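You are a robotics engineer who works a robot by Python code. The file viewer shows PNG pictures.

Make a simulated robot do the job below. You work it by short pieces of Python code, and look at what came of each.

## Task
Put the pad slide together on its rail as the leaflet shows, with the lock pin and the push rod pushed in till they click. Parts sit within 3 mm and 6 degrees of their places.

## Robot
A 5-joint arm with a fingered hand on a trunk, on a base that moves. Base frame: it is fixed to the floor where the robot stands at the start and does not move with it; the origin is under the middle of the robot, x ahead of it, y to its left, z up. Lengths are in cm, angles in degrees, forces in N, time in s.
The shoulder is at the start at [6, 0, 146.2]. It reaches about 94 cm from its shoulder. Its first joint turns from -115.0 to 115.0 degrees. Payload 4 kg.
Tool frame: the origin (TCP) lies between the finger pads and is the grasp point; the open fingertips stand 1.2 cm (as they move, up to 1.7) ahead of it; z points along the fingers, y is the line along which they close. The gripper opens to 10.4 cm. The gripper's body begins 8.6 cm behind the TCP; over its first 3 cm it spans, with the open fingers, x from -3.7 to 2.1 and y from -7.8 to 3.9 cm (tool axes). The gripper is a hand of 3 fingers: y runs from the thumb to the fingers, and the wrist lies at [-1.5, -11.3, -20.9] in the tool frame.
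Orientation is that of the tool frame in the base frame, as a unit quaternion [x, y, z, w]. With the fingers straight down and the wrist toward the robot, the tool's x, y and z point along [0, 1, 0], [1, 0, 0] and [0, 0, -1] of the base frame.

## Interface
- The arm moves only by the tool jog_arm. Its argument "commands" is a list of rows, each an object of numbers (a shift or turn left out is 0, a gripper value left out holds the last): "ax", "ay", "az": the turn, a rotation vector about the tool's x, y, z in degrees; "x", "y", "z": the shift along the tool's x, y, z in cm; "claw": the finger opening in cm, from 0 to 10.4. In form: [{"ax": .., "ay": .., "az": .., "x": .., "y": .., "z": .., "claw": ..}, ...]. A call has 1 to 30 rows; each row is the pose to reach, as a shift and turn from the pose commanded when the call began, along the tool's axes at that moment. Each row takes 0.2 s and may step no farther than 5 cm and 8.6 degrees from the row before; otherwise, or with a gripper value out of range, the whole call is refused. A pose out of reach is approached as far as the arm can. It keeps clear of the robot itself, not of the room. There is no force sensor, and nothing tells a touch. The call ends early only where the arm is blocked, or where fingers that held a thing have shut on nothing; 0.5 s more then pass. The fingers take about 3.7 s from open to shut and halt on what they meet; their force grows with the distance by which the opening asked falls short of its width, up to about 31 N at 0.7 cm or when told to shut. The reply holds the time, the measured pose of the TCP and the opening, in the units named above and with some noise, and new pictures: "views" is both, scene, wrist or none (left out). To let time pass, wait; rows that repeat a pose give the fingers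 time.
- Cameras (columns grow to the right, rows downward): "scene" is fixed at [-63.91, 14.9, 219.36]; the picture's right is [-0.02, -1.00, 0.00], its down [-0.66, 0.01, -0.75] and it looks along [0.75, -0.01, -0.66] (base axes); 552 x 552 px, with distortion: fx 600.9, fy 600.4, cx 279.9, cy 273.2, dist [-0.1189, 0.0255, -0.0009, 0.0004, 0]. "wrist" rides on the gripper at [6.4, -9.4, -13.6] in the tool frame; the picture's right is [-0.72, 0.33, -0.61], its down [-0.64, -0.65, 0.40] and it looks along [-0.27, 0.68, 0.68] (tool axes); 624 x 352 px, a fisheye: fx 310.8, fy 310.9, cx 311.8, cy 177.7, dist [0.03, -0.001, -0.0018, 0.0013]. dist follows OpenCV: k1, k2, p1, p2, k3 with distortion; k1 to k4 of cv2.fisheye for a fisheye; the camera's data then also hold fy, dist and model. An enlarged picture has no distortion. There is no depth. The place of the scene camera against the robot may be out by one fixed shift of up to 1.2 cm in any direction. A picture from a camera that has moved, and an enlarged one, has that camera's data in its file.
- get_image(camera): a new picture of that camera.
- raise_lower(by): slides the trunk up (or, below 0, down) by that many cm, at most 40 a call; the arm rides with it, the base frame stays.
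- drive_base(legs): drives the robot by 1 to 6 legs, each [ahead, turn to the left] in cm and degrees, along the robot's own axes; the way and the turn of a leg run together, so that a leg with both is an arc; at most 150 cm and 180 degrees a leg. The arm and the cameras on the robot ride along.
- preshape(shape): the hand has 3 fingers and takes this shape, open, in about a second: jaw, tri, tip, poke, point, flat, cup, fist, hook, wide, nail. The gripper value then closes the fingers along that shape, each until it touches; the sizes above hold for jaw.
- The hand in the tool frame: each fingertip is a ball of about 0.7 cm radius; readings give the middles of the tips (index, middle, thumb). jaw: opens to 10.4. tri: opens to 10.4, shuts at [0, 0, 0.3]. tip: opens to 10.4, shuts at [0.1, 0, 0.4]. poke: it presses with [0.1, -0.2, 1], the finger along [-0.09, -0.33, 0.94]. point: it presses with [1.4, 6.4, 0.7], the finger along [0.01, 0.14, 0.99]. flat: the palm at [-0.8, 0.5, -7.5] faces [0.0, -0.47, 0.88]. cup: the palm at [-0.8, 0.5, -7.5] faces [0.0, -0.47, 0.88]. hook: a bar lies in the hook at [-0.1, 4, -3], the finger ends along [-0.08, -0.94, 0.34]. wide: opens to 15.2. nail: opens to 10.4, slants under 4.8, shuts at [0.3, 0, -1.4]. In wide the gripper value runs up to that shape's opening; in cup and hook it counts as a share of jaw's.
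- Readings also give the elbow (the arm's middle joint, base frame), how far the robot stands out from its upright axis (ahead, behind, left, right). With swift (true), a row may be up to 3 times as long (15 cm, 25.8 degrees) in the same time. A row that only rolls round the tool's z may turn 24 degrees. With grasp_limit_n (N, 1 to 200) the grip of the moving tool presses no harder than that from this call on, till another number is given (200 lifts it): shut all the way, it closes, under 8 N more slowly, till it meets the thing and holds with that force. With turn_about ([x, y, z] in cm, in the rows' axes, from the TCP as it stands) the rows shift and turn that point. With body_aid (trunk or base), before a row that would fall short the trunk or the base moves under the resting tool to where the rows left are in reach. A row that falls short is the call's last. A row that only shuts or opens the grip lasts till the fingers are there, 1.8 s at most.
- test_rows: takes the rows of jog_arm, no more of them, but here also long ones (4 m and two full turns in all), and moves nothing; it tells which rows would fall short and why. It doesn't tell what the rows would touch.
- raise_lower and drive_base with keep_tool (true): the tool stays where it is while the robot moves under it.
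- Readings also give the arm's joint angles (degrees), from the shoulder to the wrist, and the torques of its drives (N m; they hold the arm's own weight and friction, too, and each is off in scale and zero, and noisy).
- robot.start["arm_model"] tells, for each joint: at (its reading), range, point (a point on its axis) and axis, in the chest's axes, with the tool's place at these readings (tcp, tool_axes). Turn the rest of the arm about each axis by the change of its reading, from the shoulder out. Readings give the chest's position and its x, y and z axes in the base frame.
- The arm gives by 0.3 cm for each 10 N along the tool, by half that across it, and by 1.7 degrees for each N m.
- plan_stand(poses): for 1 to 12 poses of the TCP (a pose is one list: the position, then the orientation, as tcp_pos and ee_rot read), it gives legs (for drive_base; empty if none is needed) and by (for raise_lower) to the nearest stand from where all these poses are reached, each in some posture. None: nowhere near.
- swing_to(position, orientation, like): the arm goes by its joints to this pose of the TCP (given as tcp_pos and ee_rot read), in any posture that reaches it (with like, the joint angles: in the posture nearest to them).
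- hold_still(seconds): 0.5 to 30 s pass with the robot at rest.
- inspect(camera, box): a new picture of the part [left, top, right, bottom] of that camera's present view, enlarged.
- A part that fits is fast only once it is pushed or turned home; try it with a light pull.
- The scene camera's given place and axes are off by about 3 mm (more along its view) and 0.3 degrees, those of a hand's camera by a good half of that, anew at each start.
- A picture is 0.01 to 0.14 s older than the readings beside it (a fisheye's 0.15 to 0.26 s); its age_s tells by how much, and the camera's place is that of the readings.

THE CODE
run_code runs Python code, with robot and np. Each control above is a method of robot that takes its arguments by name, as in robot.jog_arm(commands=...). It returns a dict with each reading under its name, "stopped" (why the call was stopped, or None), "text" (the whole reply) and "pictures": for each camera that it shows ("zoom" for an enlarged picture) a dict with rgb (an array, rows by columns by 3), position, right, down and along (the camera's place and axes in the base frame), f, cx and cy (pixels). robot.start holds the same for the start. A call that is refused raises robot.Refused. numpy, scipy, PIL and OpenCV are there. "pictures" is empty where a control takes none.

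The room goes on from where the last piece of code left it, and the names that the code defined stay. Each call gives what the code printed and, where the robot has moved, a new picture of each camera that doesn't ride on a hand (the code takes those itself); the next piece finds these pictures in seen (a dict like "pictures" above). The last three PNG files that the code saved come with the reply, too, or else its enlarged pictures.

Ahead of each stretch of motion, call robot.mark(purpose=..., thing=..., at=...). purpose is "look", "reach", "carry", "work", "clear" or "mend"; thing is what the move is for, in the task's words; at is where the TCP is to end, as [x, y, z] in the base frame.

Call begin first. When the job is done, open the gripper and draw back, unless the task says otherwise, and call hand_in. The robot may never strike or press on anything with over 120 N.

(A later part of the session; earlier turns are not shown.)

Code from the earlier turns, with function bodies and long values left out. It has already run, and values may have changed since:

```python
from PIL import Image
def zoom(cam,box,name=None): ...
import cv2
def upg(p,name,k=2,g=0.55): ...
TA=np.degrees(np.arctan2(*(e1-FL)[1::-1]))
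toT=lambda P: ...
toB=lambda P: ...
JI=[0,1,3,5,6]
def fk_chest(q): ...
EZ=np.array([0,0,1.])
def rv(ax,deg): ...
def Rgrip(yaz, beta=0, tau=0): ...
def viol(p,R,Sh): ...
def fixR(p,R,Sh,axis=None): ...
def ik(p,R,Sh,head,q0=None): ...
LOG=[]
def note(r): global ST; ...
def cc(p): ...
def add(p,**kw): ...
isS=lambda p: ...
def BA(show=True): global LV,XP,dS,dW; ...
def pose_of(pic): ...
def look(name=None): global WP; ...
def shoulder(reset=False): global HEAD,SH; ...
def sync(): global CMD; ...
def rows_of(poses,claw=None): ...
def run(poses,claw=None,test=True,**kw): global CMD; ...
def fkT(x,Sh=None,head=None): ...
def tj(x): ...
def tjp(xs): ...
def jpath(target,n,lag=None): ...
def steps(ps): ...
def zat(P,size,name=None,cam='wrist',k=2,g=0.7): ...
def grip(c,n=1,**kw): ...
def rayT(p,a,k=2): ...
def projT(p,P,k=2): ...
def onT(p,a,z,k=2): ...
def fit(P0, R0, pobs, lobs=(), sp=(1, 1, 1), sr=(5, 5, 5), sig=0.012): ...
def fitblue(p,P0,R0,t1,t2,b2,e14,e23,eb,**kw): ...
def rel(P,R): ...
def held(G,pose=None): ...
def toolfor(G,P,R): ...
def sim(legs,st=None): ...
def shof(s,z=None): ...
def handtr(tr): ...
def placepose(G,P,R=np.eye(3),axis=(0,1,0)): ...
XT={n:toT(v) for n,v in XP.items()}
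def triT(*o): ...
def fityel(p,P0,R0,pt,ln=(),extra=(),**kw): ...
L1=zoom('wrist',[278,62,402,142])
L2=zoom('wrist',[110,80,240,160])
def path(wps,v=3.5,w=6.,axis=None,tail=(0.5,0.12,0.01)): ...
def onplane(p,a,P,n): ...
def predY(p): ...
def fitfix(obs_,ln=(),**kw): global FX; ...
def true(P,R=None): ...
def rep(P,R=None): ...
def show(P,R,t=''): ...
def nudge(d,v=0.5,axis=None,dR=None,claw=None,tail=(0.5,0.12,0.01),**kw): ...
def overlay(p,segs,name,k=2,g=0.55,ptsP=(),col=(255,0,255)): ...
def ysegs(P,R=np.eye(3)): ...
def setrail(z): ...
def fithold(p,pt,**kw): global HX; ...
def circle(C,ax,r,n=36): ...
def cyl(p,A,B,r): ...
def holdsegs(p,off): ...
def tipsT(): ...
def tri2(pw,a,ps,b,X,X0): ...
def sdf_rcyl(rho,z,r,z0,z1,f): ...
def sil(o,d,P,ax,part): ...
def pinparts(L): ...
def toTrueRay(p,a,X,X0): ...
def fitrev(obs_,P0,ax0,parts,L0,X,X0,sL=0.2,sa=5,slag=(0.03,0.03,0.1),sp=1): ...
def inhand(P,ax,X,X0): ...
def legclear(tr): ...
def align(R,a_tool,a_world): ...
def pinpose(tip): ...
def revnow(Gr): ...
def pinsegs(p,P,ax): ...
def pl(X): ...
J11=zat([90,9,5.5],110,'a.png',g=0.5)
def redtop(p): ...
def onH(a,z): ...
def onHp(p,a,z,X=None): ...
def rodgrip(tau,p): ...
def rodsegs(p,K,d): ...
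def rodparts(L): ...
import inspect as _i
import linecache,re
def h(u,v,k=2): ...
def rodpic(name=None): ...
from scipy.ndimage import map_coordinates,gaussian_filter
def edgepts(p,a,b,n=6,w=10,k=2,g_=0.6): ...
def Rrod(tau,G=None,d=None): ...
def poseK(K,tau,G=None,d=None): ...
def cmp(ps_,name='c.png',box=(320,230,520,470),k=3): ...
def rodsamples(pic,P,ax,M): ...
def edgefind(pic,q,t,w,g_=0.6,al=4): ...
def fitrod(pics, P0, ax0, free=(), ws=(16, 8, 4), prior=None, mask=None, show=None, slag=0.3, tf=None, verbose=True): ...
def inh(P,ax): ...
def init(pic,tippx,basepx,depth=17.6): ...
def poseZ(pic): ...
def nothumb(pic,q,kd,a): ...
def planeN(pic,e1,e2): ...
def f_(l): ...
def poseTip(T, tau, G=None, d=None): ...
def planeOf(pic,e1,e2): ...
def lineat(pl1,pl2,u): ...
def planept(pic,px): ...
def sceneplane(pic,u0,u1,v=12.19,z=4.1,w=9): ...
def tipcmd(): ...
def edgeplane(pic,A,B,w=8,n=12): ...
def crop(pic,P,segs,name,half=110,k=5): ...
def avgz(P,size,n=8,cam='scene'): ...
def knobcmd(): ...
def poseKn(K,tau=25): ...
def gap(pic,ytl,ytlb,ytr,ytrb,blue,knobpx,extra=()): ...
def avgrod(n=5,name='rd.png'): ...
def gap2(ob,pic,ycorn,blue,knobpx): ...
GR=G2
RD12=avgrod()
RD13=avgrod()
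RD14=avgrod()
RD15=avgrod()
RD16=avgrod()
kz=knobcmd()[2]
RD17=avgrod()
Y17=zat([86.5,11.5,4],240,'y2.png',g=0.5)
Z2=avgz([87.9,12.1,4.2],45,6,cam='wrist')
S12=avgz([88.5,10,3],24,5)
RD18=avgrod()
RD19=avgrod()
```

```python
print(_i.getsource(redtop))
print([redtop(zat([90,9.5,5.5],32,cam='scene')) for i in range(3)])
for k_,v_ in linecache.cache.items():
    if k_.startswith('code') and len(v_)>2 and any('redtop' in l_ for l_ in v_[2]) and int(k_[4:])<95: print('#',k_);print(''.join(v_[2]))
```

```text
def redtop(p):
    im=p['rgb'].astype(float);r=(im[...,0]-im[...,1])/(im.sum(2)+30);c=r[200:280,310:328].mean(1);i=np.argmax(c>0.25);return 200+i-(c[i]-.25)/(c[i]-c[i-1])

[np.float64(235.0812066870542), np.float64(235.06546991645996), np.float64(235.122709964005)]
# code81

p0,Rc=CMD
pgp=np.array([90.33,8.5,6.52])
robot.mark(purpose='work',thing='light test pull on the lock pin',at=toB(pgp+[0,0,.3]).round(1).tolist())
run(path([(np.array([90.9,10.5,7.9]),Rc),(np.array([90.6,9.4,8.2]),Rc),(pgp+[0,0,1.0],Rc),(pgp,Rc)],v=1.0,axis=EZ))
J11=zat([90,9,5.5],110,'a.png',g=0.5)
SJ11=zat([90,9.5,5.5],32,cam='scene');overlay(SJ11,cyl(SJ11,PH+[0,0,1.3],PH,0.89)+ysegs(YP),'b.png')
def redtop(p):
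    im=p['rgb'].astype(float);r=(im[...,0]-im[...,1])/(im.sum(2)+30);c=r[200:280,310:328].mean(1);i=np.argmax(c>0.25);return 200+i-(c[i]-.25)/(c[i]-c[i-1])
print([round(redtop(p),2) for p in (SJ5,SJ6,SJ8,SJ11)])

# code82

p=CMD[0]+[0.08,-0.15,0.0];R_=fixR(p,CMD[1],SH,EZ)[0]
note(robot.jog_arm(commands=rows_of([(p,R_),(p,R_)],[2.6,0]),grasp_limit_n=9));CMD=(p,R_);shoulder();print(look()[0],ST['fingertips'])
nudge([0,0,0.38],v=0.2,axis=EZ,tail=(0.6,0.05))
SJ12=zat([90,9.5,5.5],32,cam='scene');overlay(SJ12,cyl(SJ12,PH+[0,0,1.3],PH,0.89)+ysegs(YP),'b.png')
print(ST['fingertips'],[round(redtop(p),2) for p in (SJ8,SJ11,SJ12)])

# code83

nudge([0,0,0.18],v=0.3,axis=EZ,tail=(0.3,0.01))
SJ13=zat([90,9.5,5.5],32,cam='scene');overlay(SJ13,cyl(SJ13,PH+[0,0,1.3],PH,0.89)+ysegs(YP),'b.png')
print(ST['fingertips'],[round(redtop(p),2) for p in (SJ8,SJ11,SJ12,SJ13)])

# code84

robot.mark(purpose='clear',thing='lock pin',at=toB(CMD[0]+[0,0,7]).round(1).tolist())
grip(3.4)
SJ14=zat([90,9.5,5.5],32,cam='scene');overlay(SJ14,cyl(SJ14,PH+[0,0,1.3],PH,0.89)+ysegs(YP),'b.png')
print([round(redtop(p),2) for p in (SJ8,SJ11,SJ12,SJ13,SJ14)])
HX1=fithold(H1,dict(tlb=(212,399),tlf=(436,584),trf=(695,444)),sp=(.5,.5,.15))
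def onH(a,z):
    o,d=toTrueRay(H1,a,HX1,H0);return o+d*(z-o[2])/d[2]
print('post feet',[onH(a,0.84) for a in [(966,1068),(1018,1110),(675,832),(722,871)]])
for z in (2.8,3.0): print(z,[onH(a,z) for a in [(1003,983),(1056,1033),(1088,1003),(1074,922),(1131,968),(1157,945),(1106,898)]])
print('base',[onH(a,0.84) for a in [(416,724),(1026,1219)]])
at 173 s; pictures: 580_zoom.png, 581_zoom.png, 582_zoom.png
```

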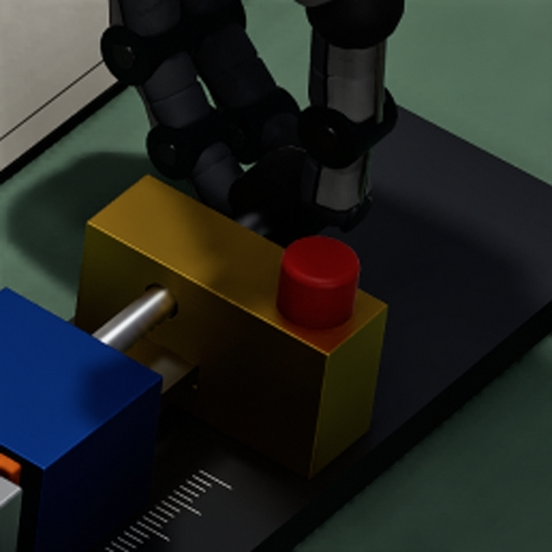

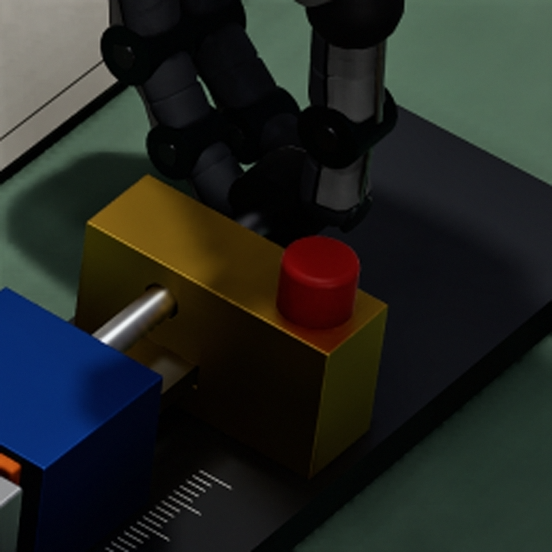

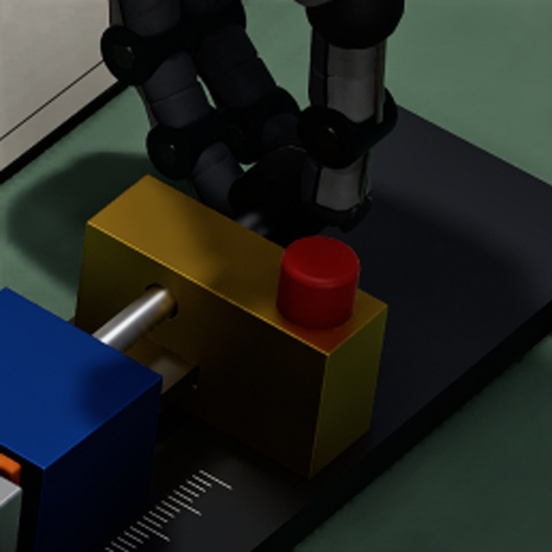

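```python
SN=zat([90,9.5,5.5],32,cam='scene')
def pinshift(pic):
    # resample the red head in a fixed frame facing the scene camera
    o=rayT(pic,(0,0))[0];c=np.array([90.11,8.77,5.93]);d=(c-o)/np.linalg.norm(c-o);e1=np.cross(d,EZ);e1/=np.linalg.norm(e1);e2=np.cross(e1,d)
    gx,gy=np.meshgrid(np.arange(-1.5,1.5,0.01),np.arange(1.5,-1.5,-0.01));q=projT(pic,c+gx.reshape(-1,1)*e1+gy.reshape(-1,1)*e2,1)
    im=np.stack([map_coordinates(pic['rgb'][...,j].astype(float),[q[:,1],q[:,0]],order=3).reshape(gx.shape) for j in range(3)],-1)
    rr=im[...,0]-1.3*im[...,1]
    def ed(prof,lo,hi,sg):
        g_=sg*np.gradient(gaussian_filter(prof,2))[lo:hi];return lo+np.argmax(g_)
    col=rr[:,135:165].mean(1);row=rr[135:165].mean(0)
    return im,[ed(col,20,70,1),ed(col,235,285,-1),ed(row,40,80,1),ed(row,220,260,-1)]
ims=[]
for n in ['SJ4','SJ5','SJ6','SJ7','SJ8','SJ9','SJ10','SJ11','SJ12','SJ13','SJ14','SD1','SD7','SD8','S9','S10','S11','S12','SN']:
    if n in globals():
        im,e=pinshift(globals()[n]);print(n,e);im=(255*np.clip(im/255,0,1)**0.5).astype(np.uint8).copy();cv2.putText(im,n,(5,20),0,0.7,(255,255,255),2);ims.append(im)
while len(ims)%6: ims.append(0*ims[0])
Image.fromarray(np.vstack([np.hstack(ims[i:i+6]) for i in range(0,len(ims),6)])).save('c.png')
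```

```text
SJ4 [np.int64(62), np.int64(282), np.int64(76), np.int64(239)]
SJ5 [np.int64(69), np.int64(284), np.int64(78), np.int64(225)]
SJ6 [np.int64(26), np.int64(238), np.int64(71), np.int64(235)]
SJ7 [np.int64(33), np.int64(284), np.int64(79), np.int64(223)]
SJ8 [np.int64(33), np.int64(284), np.int64(64), np.int64(241)]
SJ9 [np.int64(59), np.int64(284), np.int64(64), np.int64(241)]
SJ10 [np.int64(66), np.int64(252), np.int64(67), np.int64(245)]
SJ11 [np.int64(51), np.int64(254), np.int64(66), np.int64(238)]
SJ12 [np.int64(44), np.int64(284), np.int64(56), np.int64(226)]
SJ13 [np.int64(42), np.int64(284), np.int64(55), np.int64(220)]
SJ14 [np.int64(42), np.int64(284), np.int64(58), np.int64(235)]
SD1 [np.int64(41), np.int64(284), np.int64(57), np.int64(234)]
SD7 [np.int64(43), np.int64(284), np.int64(58), np.int64(235)]
SD8 [np.int64(42), np.int64(284), np.int64(59), np.int64(236)]
S9 [np.int64(43), np.int64(282), np.int64(60), np.int64(237)]
S10 [np.int64(43), np.int64(284), np.int64(62), np.int64(238)]
S11 [np.int64(43), np.int64(284), np.int64(62), np.int64(240)]
S12 [np.int64(43), np.int64(284), np.int64(62), np.int64(240)]
SN [np.int64(43), np.int64(284), np.int64(62), np.int64(240)]
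at 173 s; pictures: c.png
```

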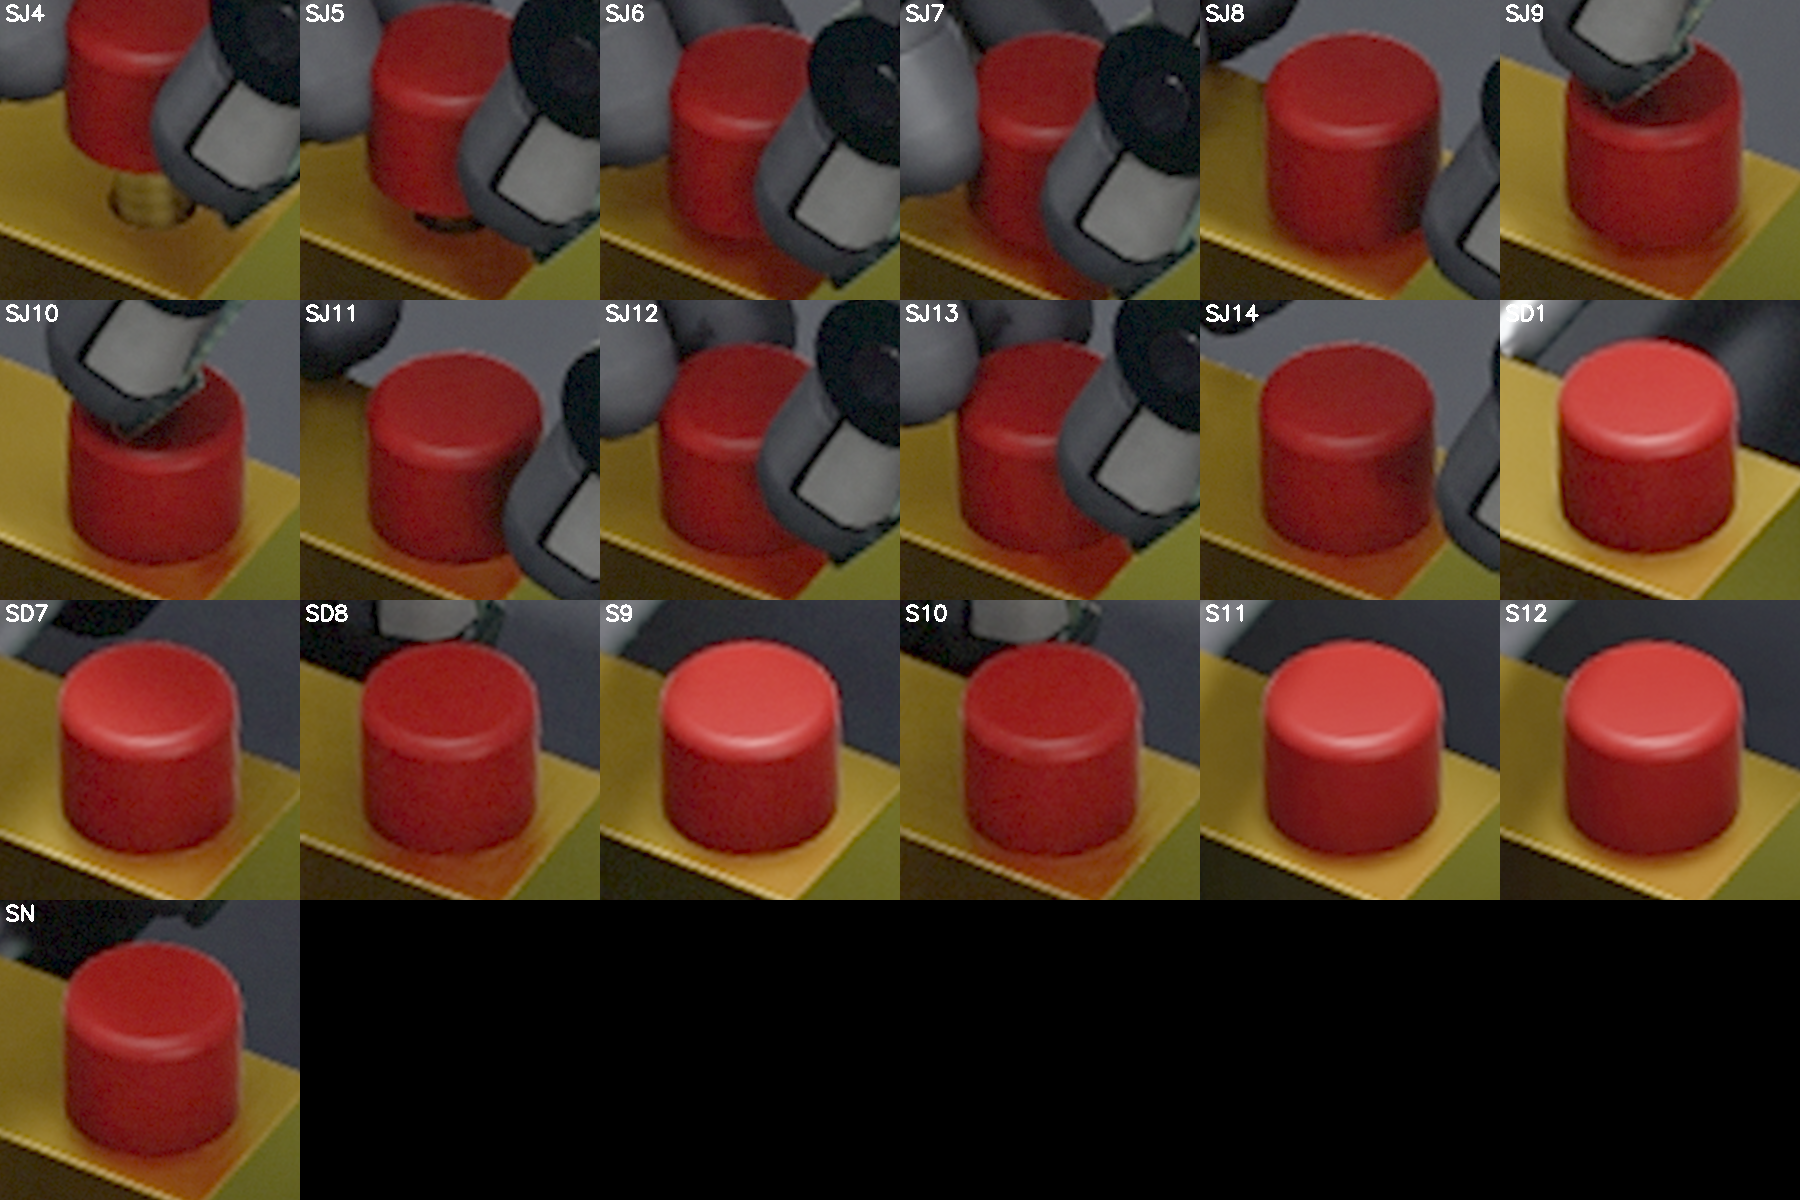

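```python
def force(L,base):
    q=np.array(L['joint angles'],float);P0,Q0,_=fk_chest(q);J=[]
    for j in JI:
        q2=q.copy();q2[j]+=0.01;J.append((fk_chest(q2)[0]-P0)/np.radians(0.01)/100)
    J=np.array(J)@rv(EZ,L['robot x, y, heading'][2]-TA).T;sd=np.array([.45,.5,.4,.15,.05])
    dt=np.array(L['joint torques'])[JI]-base;A=J/sd[:,None];F=np.linalg.lstsq(A,dt/sd,rcond=None)[0]
    return F,np.sqrt(np.diag(np.linalg.inv(A.T@A))),dt-J@F
byt={L['time']:L for L in LOG}
base=np.mean([np.array(byt[t]['joint torques'])[JI] for t in (83.1,84.1,93.1,96.9,101.3)],0)
for t in (86.0,87.1,88.6,89.6,91.5,95.0,98.4,99.4,100.1): print(t,*force(byt[t],base))
base2=np.mean([np.array(byt[t]['joint torques'])[JI] for t in (143.4,144.7,146.2,148.7)],0)
for t,L in byt.items():
    if t>149: print(t,*force(L,base2))
look();PZ=avgz([90.1,8.8,6],60,4,cam='wrist');upg(PZ,'z1.png',2,0.6);upg(J11,'z2.png',2,0.5)
```

```text
86.0 [ 4.19  1.51 -9.31] [0.87 0.99 1.64] [ 0.01 -0.12 -0.06  0.05  0.  ]
87.1 [ 0.43  1.26 -7.07] [0.88 0.98 1.64] [ 0.1   0.26  0.12 -0.08  0.02]
88.6 [  4.7    3.22 -17.24] [0.87 0.98 1.65] [0.46 0.18 0.02 0.05 0.09]
89.6 [ -1.9   -0.16 -17.93] [0.87 0.99 1.64] [0.69 0.28 0.03 0.07 0.14]
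91.5 [-0.06 -0.64 -2.13] [0.87 0.98 1.64] [0.4  0.14 0.01 0.05 0.08]
95.0 [ -2.09   3.69 -33.14] [0.84 1.02 1.66] [-0.13  0.17  0.16 -0.12 -0.03]
98.4 [1.78 2.98 0.2 ] [0.88 0.97 1.65] [ 0.08  0.09  0.04 -0.02  0.02]
99.4 [-0.71  1.25  3.66] [0.88 0.98 1.64] [ 0.    0.01  0.   -0.    0.  ]
100.1 [1.54 0.15 7.5 ] [0.88 0.98 1.64] [ 0.06 -0.05 -0.04  0.04  0.01]
150.3 [-2.08  0.5  -1.14] [0.8  0.58 1.32] [-0.09  0.08 -0.23  0.05 -0.02]
151.7 [-13.26  -0.24   0.39] [0.8  0.58 1.32] [-0.18 -0.05  0.08 -0.04 -0.03]
152.8 [-22.44   0.32   2.2 ] [0.8  0.58 1.32] [-0.37 -0.2   0.43 -0.16 -0.07]
155.1 [ 1.96 -0.42  0.83] [0.8  0.57 1.3 ] [-0.08 -0.04  0.09 -0.03 -0.01]
155.9 [-0.14 -0.24 -0.1 ] [0.8  0.57 1.3 ] [-0.24  0.16 -0.47  0.1  -0.04]
156.7 [ 2.66 -1.59  0.26] [0.79 0.57 1.3 ] [-0.49 -0.   -0.12 -0.02 -0.08]
158.2 [ 1.37 -0.75 -0.21] [0.79 0.57 1.3 ] [-0.31 -0.05  0.06 -0.04 -0.05]
161.3 [-4.41 -0.66 -0.52] [0.81 0.58 1.33] [ 0.02 -0.11  0.31 -0.08  0.  ]
162.6 [-20.97  -0.85  -0.43] [0.81 0.57 1.32] [-0.32  0.03 -0.17  0.   -0.06]
164.0 [-29.82  -0.79  -2.89] [0.81 0.57 1.32] [-0.92 -0.08 -0.08 -0.11 -0.17]
166.7 [ 0.3  -0.28 -0.87] [0.8  0.57 1.32] [ 0.09 -0.08  0.25 -0.06  0.02]
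167.6 [ 1.41 -0.72  1.26] [0.8  0.57 1.32] [-0.1  -0.03  0.06 -0.03 -0.02]
168.8 [ 0.66  0.26 -1.1 ] [0.79 0.57 1.31] [ 0.04  0.09 -0.22  0.06  0.01]
170.6 [ 0.08 -0.29  0.34] [0.8  0.57 1.32] [ 0.14  0.07 -0.16  0.06  0.02]
172.5 [-1.84 -0.65 -0.42] [0.81 0.57 1.32] [-0.3   0.03 -0.18  0.01 -0.06]
173.4 [-0.22 -0.12  0.31] [0.81 0.57 1.32] [-0.37  0.09 -0.35  0.05 -0.07]
at 173 s; pictures: z1.png, z2.png
```

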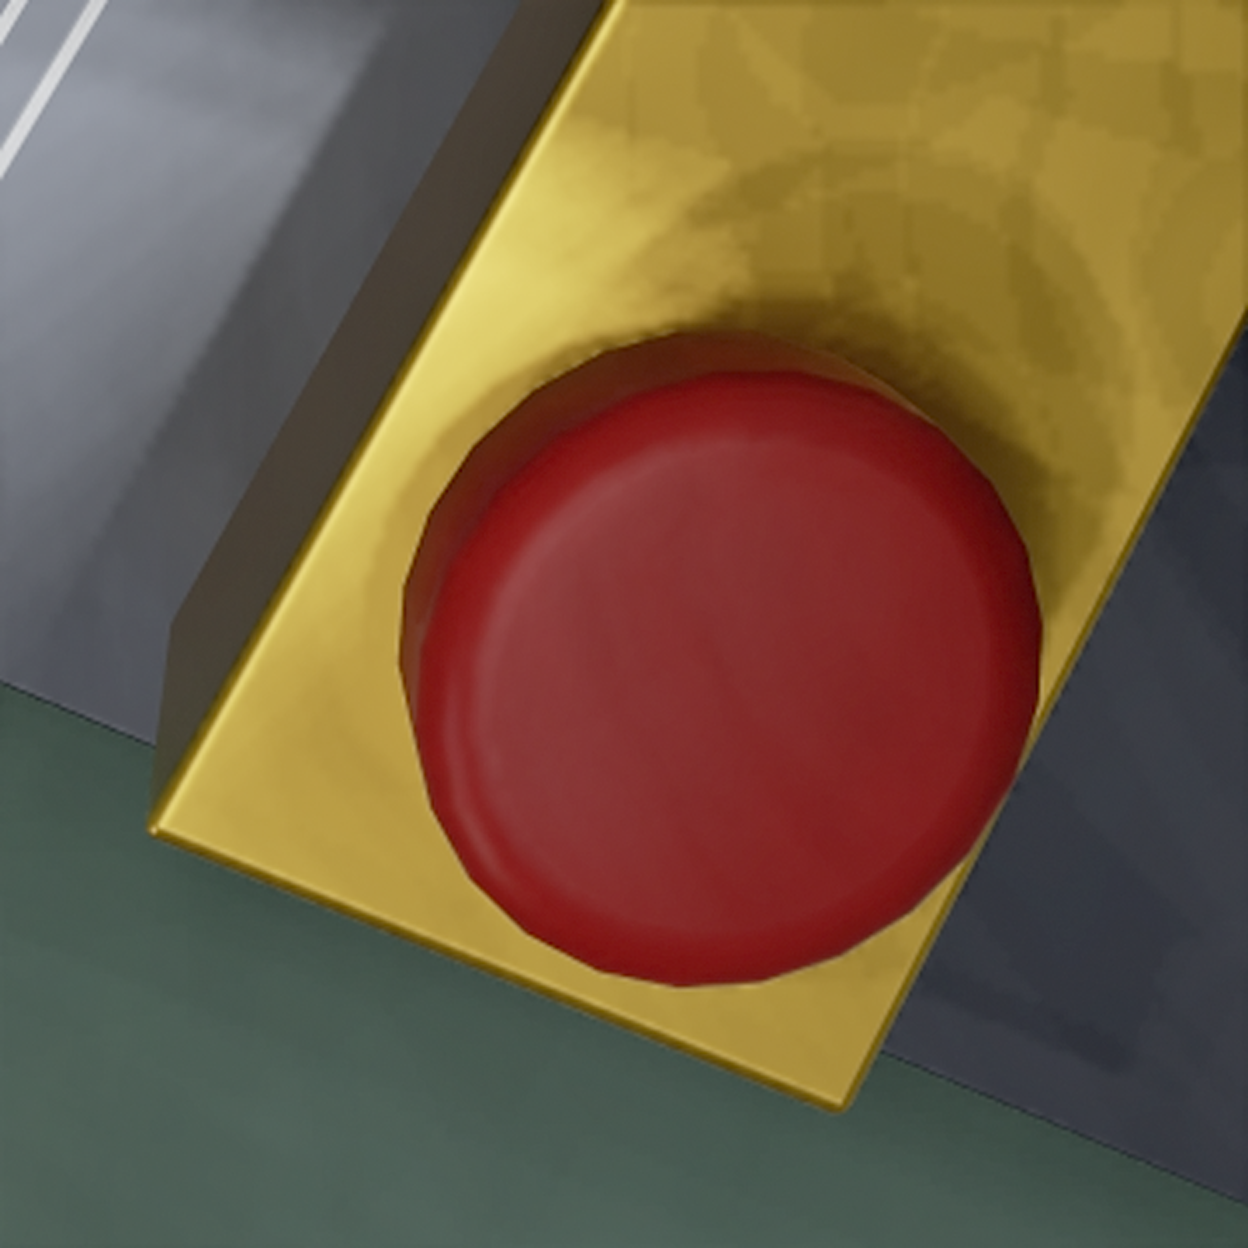

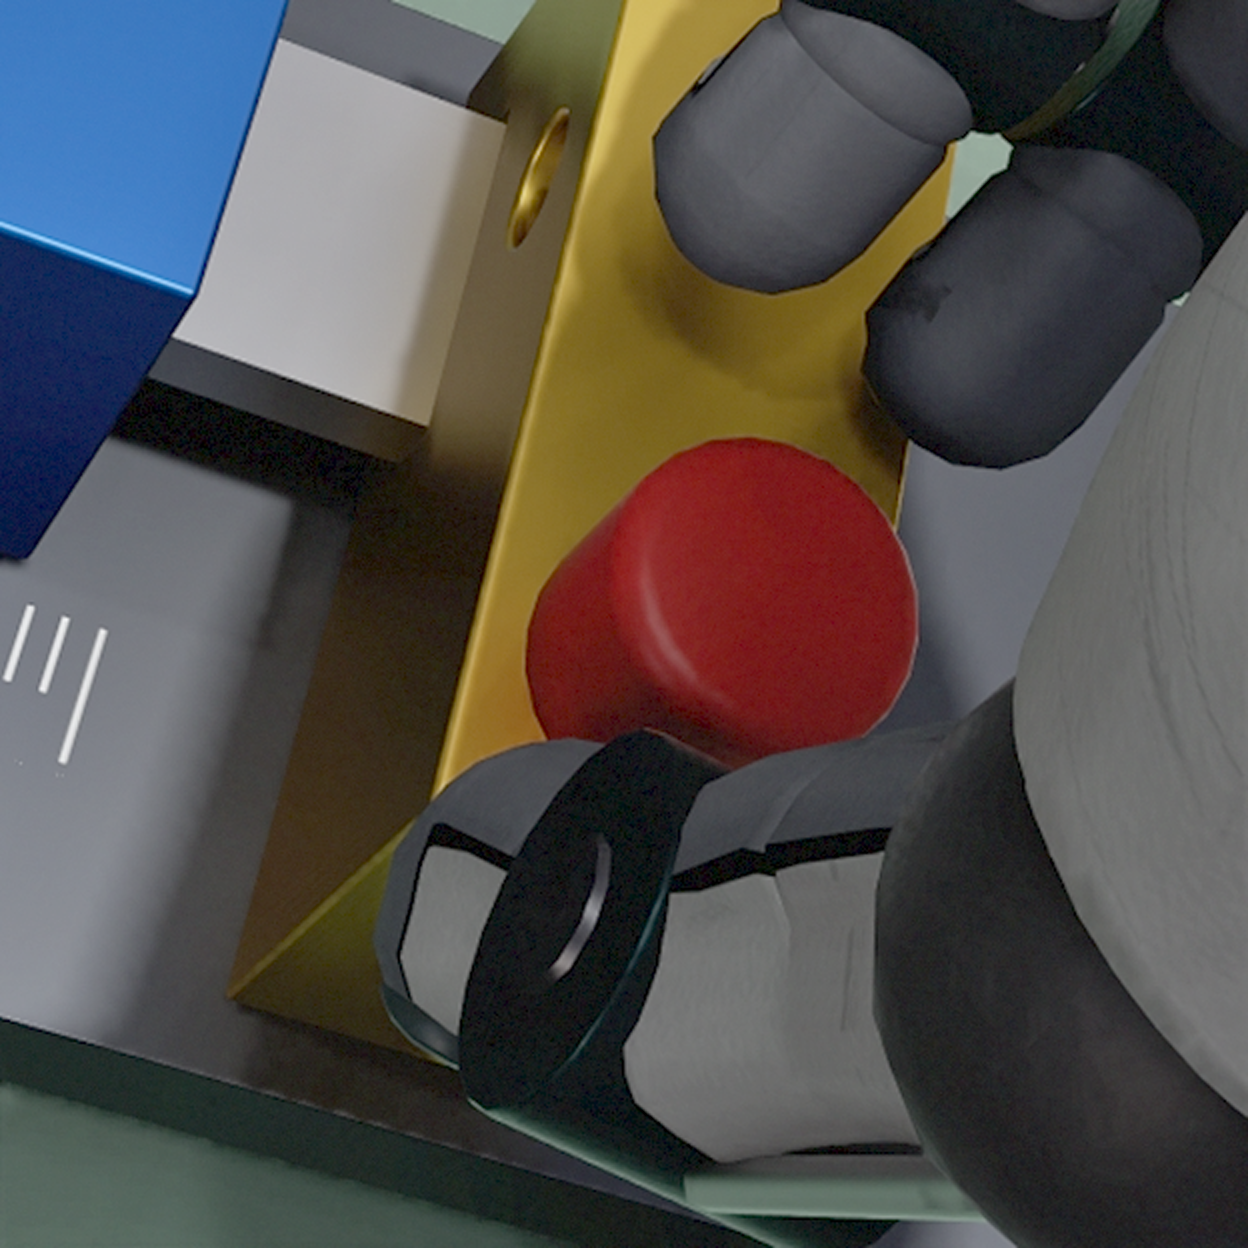

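```python
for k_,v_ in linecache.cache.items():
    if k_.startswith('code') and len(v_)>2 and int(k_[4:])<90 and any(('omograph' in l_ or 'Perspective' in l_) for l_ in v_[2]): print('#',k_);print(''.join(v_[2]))
ps_=[zoom('scene',[378,183,420,225]) for i in range(4)];LF=dict(ps_[0]);LF['rgb']=np.mean([a['rgb'] for a in ps_],0);upg(LF,'lf.png',2,0.5)
look('w.png')
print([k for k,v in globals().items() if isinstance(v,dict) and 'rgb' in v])
```

```text
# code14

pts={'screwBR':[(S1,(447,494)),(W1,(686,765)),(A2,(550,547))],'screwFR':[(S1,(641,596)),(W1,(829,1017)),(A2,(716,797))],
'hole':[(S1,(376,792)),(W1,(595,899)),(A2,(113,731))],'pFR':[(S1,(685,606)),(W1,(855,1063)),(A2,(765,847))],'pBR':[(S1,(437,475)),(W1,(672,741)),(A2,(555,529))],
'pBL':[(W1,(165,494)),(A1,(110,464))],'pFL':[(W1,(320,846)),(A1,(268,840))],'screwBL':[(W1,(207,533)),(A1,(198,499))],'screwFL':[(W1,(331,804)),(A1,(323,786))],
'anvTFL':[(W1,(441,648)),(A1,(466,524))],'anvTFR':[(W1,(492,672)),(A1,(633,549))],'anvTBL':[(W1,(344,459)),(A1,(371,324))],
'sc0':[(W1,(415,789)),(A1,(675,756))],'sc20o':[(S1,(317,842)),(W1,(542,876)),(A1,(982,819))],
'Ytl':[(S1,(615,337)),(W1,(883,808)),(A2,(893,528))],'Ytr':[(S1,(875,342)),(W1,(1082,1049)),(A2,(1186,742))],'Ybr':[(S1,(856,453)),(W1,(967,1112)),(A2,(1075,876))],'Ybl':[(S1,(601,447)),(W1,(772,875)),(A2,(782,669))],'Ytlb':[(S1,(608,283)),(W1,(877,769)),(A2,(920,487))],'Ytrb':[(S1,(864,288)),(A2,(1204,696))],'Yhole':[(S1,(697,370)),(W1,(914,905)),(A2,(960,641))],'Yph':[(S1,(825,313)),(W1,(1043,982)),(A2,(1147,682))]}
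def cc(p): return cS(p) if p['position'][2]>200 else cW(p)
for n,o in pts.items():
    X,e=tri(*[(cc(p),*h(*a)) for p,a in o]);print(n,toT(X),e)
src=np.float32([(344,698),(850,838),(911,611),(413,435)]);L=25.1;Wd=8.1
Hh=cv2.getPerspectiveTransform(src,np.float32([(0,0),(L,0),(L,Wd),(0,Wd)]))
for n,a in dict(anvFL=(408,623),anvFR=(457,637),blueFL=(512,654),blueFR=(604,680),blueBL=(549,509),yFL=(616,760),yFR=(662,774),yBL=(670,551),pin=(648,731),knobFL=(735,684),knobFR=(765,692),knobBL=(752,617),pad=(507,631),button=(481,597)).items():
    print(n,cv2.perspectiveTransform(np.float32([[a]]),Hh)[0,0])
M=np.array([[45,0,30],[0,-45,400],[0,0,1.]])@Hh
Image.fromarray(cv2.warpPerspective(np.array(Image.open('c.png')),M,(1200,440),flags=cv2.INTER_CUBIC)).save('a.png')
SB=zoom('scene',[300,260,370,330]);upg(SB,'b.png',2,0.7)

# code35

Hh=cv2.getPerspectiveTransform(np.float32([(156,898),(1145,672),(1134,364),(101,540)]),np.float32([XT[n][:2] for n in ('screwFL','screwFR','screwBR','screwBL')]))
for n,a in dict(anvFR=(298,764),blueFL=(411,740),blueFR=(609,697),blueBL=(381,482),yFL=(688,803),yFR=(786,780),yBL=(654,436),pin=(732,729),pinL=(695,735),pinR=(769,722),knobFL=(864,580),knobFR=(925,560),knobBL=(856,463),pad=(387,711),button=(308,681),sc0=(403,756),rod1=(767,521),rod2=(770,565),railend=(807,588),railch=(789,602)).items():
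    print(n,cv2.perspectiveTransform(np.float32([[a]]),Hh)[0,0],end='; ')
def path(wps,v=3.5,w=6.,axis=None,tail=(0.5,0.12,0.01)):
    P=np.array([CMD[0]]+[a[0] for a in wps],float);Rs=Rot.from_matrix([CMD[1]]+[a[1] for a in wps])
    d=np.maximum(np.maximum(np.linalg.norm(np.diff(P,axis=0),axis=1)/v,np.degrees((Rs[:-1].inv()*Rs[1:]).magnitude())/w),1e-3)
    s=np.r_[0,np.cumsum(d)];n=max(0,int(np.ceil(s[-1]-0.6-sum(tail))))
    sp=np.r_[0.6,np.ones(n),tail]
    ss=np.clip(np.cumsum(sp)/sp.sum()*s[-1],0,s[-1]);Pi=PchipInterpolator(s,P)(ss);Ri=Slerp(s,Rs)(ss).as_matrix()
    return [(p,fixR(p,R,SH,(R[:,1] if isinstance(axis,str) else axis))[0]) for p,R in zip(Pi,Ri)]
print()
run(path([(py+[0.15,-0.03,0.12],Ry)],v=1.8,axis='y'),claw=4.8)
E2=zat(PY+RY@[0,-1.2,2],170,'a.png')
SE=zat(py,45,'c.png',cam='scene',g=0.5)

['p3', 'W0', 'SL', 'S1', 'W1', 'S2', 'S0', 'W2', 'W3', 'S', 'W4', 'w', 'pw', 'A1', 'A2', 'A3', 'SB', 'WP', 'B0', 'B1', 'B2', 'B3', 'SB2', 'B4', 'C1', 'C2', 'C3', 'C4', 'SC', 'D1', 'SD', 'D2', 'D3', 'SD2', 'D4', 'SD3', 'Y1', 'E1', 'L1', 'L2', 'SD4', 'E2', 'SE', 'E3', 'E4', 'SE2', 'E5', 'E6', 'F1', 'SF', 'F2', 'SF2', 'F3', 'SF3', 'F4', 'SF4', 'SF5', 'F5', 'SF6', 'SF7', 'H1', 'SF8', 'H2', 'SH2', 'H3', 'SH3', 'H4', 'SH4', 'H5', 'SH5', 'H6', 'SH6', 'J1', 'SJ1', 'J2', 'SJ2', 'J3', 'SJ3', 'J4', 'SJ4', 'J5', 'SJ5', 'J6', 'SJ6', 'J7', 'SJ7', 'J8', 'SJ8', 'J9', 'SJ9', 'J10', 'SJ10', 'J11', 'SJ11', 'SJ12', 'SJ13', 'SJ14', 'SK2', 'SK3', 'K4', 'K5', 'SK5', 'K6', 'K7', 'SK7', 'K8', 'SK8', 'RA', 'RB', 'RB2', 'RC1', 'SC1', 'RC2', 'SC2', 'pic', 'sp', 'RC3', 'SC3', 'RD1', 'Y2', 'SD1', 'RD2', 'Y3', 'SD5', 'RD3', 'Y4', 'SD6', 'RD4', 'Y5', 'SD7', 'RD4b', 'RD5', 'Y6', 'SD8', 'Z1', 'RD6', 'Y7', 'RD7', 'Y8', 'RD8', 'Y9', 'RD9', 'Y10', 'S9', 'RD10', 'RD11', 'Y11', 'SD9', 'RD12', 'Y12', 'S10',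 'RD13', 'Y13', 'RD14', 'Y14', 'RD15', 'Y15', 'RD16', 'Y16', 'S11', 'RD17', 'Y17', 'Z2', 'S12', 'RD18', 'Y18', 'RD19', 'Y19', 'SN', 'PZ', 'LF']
at 173 s; pictures: lf.png, w.png
```

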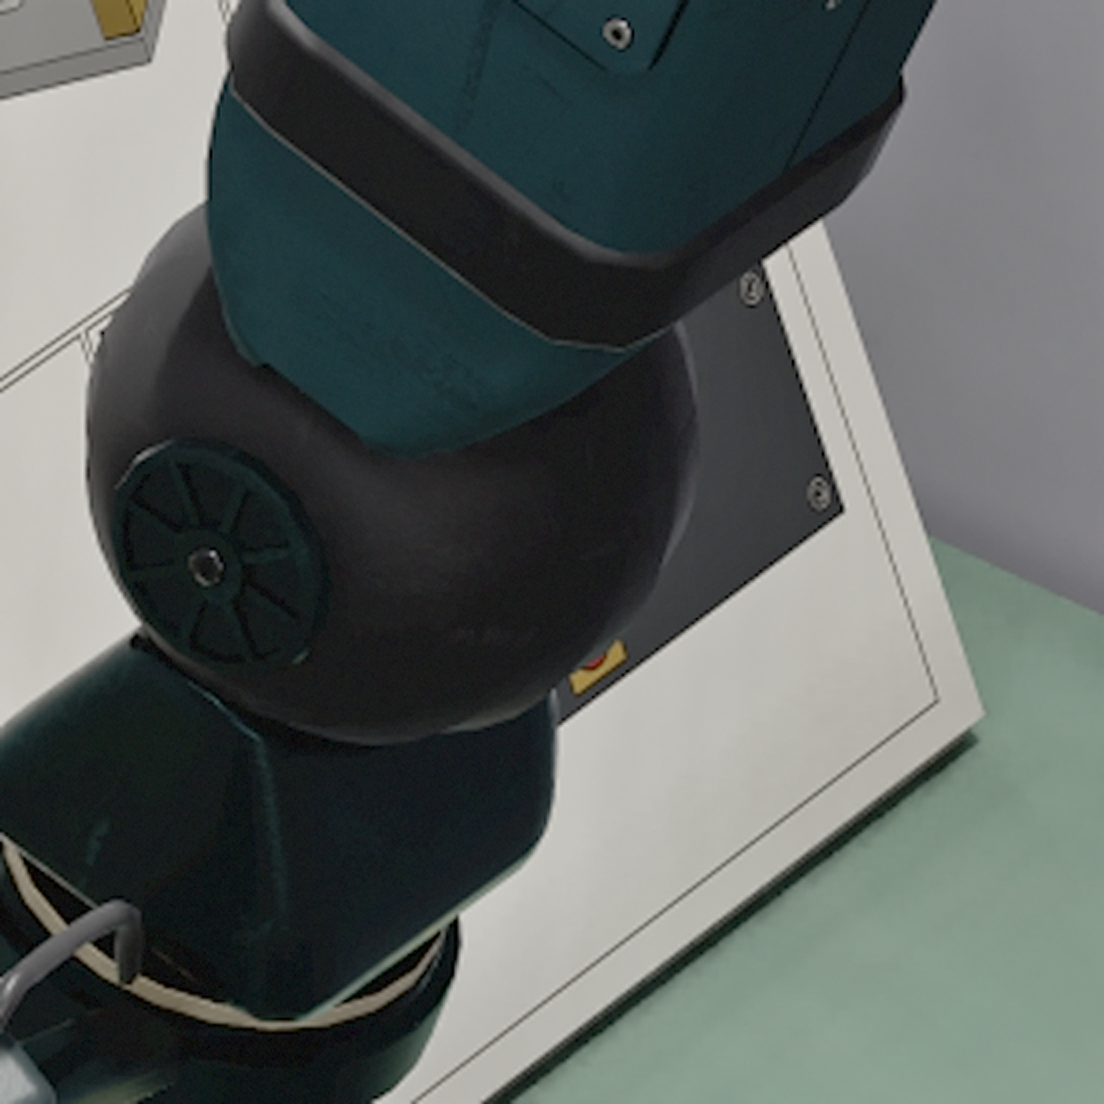

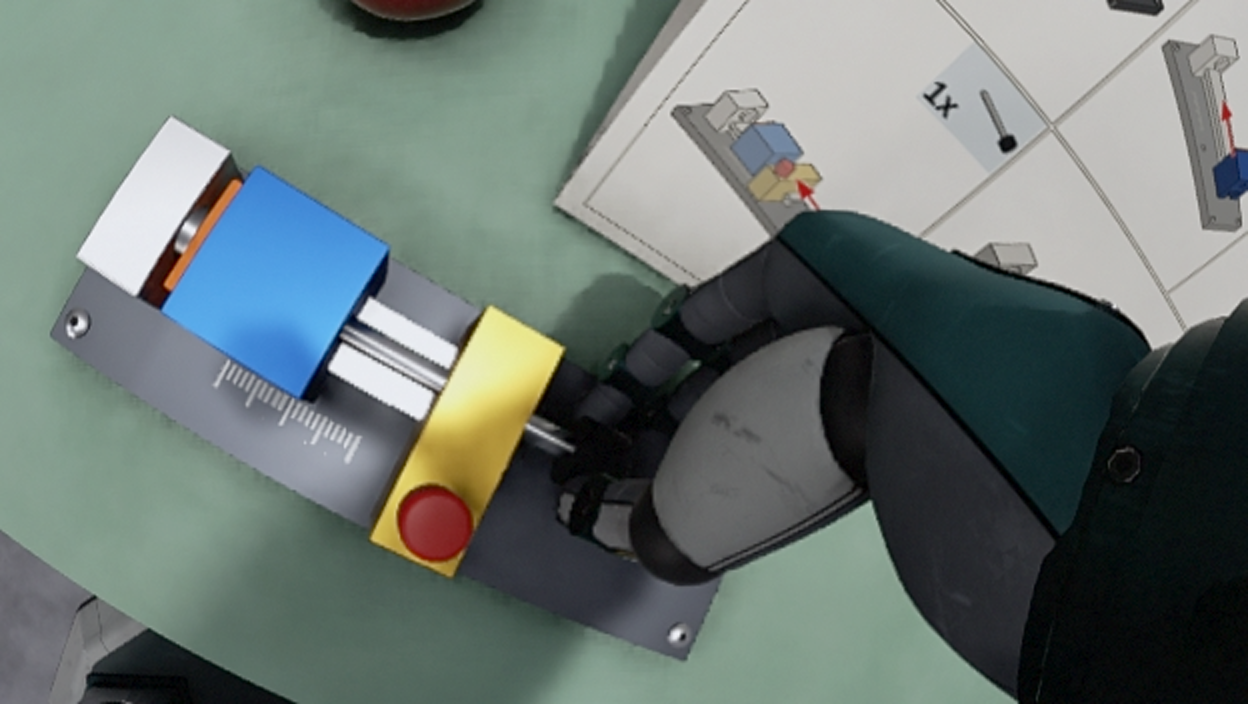

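```python
Hh=cv2.getPerspectiveTransform(np.float32([(156,898),(1145,672),(1134,364),(101,540)]),np.float32([XT[n][:2] for n in ('screwFL','screwFR','screwBR','screwBL')]))
sc_=90;Mv=np.array([[sc_,0,-79.5*sc_],[0,-sc_,15.3*sc_],[0,0,1.]])
outs=[]
for pic in (L1,L2):
    im=cv2.resize((255*(pic['rgb']/255.)**0.5).astype(np.uint8),None,fx=2,fy=2,interpolation=cv2.INTER_CUBIC)
    outs.append(cv2.warpPerspective(im,Mv@Hh,(1500,560),flags=cv2.INTER_CUBIC))
for o_ in outs:
    for u in (80.56,82.97,87.36,88.92,91.31,93.59,95.14): o_[::5,int(round((u-79.5)*sc_))]=(255,0,255)
Image.fromarray(np.vstack(outs)).save('lf.png')
```

```text
at 173 s; pictures: lf.png
```

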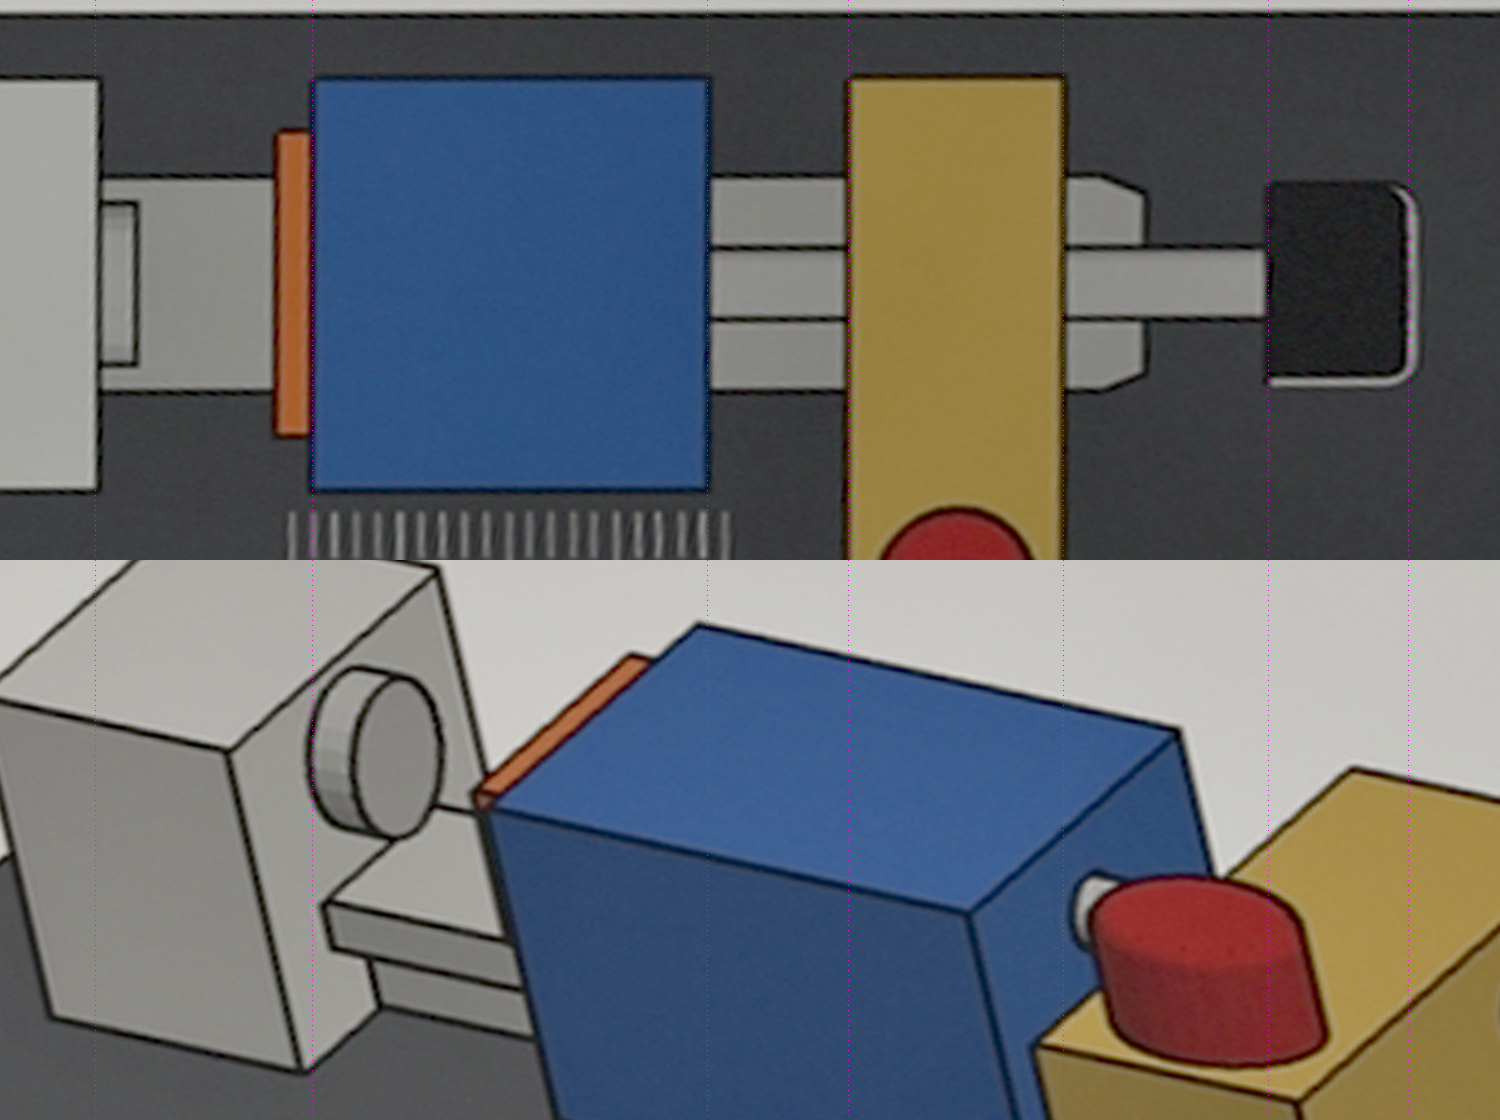

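```python
robot.mark(purpose='work',thing='push rod',at=toB(poseKn(np.array([92.8,12.13,kz]))[0]).round(1).tolist())
def bluedist(pic):
    # distance from the knob's front face to the carriage's back top edge, in the hand's frame
    p,R=poseZ(pic);Rw=Rrod(25);im=pic['rgb'].astype(float);m=((im[...,2]-im[...,0])>0.35*im[...,2])&(im[...,2]>0.45*np.percentile(im[20:120,10:100,2],50))
    m[300:]=0;m[:,260:]=0;m=cv2.morphologyEx(m.astype(np.uint8),cv2.MORPH_OPEN,np.ones((3,3)))
    ys=np.arange(135,215,4);pts=[(2*(np.nonzero(m[y])[0].max()+1)-.5,2*y+.5) for y in ys]
    K=p+R@GR[0];b=np.array([onT(pic,a,K[2]+1.07) for a in pts]);return K[0]-0.775-b[:,0].mean()
print([round(bluedist(q),2) for q in (RD12,RD13,RD14,RD15,RD16,RD18,RD19)])
PS=[]
for u in (93.08,92.93,92.78):
    r=run(path([poseKn(np.array([u,12.13,kz]))[:2]],v=0.4,tail=(0.3,0.01)));q=rodpic();PS.append(q);print('   dist',round(bluedist(q),2),'F',force(LOG[-1],base2)[0])
RD20=avgrod()
```

```text
[np.float64(6.27), np.float64(6.14), np.float64(6.04), np.float64(6.23), np.float64(6.64), np.float64(6.64), np.float64(7.18)]
t 174.5 stop None tcpT [93.63 11.33  4.52] open 1.35 base [ 90.14 -39.05] 29.36 q [-60.5  69.7  95.4   2.9  10.7] tq [ -0.78 -18.75  -1.93  -0.06  -0.13]
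rows 5 meas [93.5  11.55  4.51] err [ 0.04 -0.01 -0.11] [ 0.02  0.1  -0.17]
   dist 6.59 F [-0.79 -1.49 -0.76]
t 175.2 stop None tcpT [93.34 11.4   4.55] open 1.35 base [ 90.14 -39.05] 29.36 q [-60.7  69.8  95.3   3.   11. ] tq [ -1.11 -17.97  -3.08  -0.1   -0.07]
rows 3 meas [93.23 11.49  4.72] err [-0.07 -0.07  0.11] [-0.05 -0.05 -0.24]
   dist 6.32 F [-1.7  -0.23 -3.08]
t 176.0 stop None tcpT [93.15 11.49  4.52] open 1.35 base [ 90.14 -39.05] 29.36 q [-60.8  69.8  95.2   3.1  11.1] tq [ -1.33 -18.78  -3.13  -0.16  -0.01]
rows 3 meas [93.12 11.52  4.65] err [-0.04 -0.04  0.04] [ 0.11 -0.02 -0.24]
   dist 6.21 F [-2.48 -0.22 -1.5 ]
at 176 s; pictures: scene, rd.png
```

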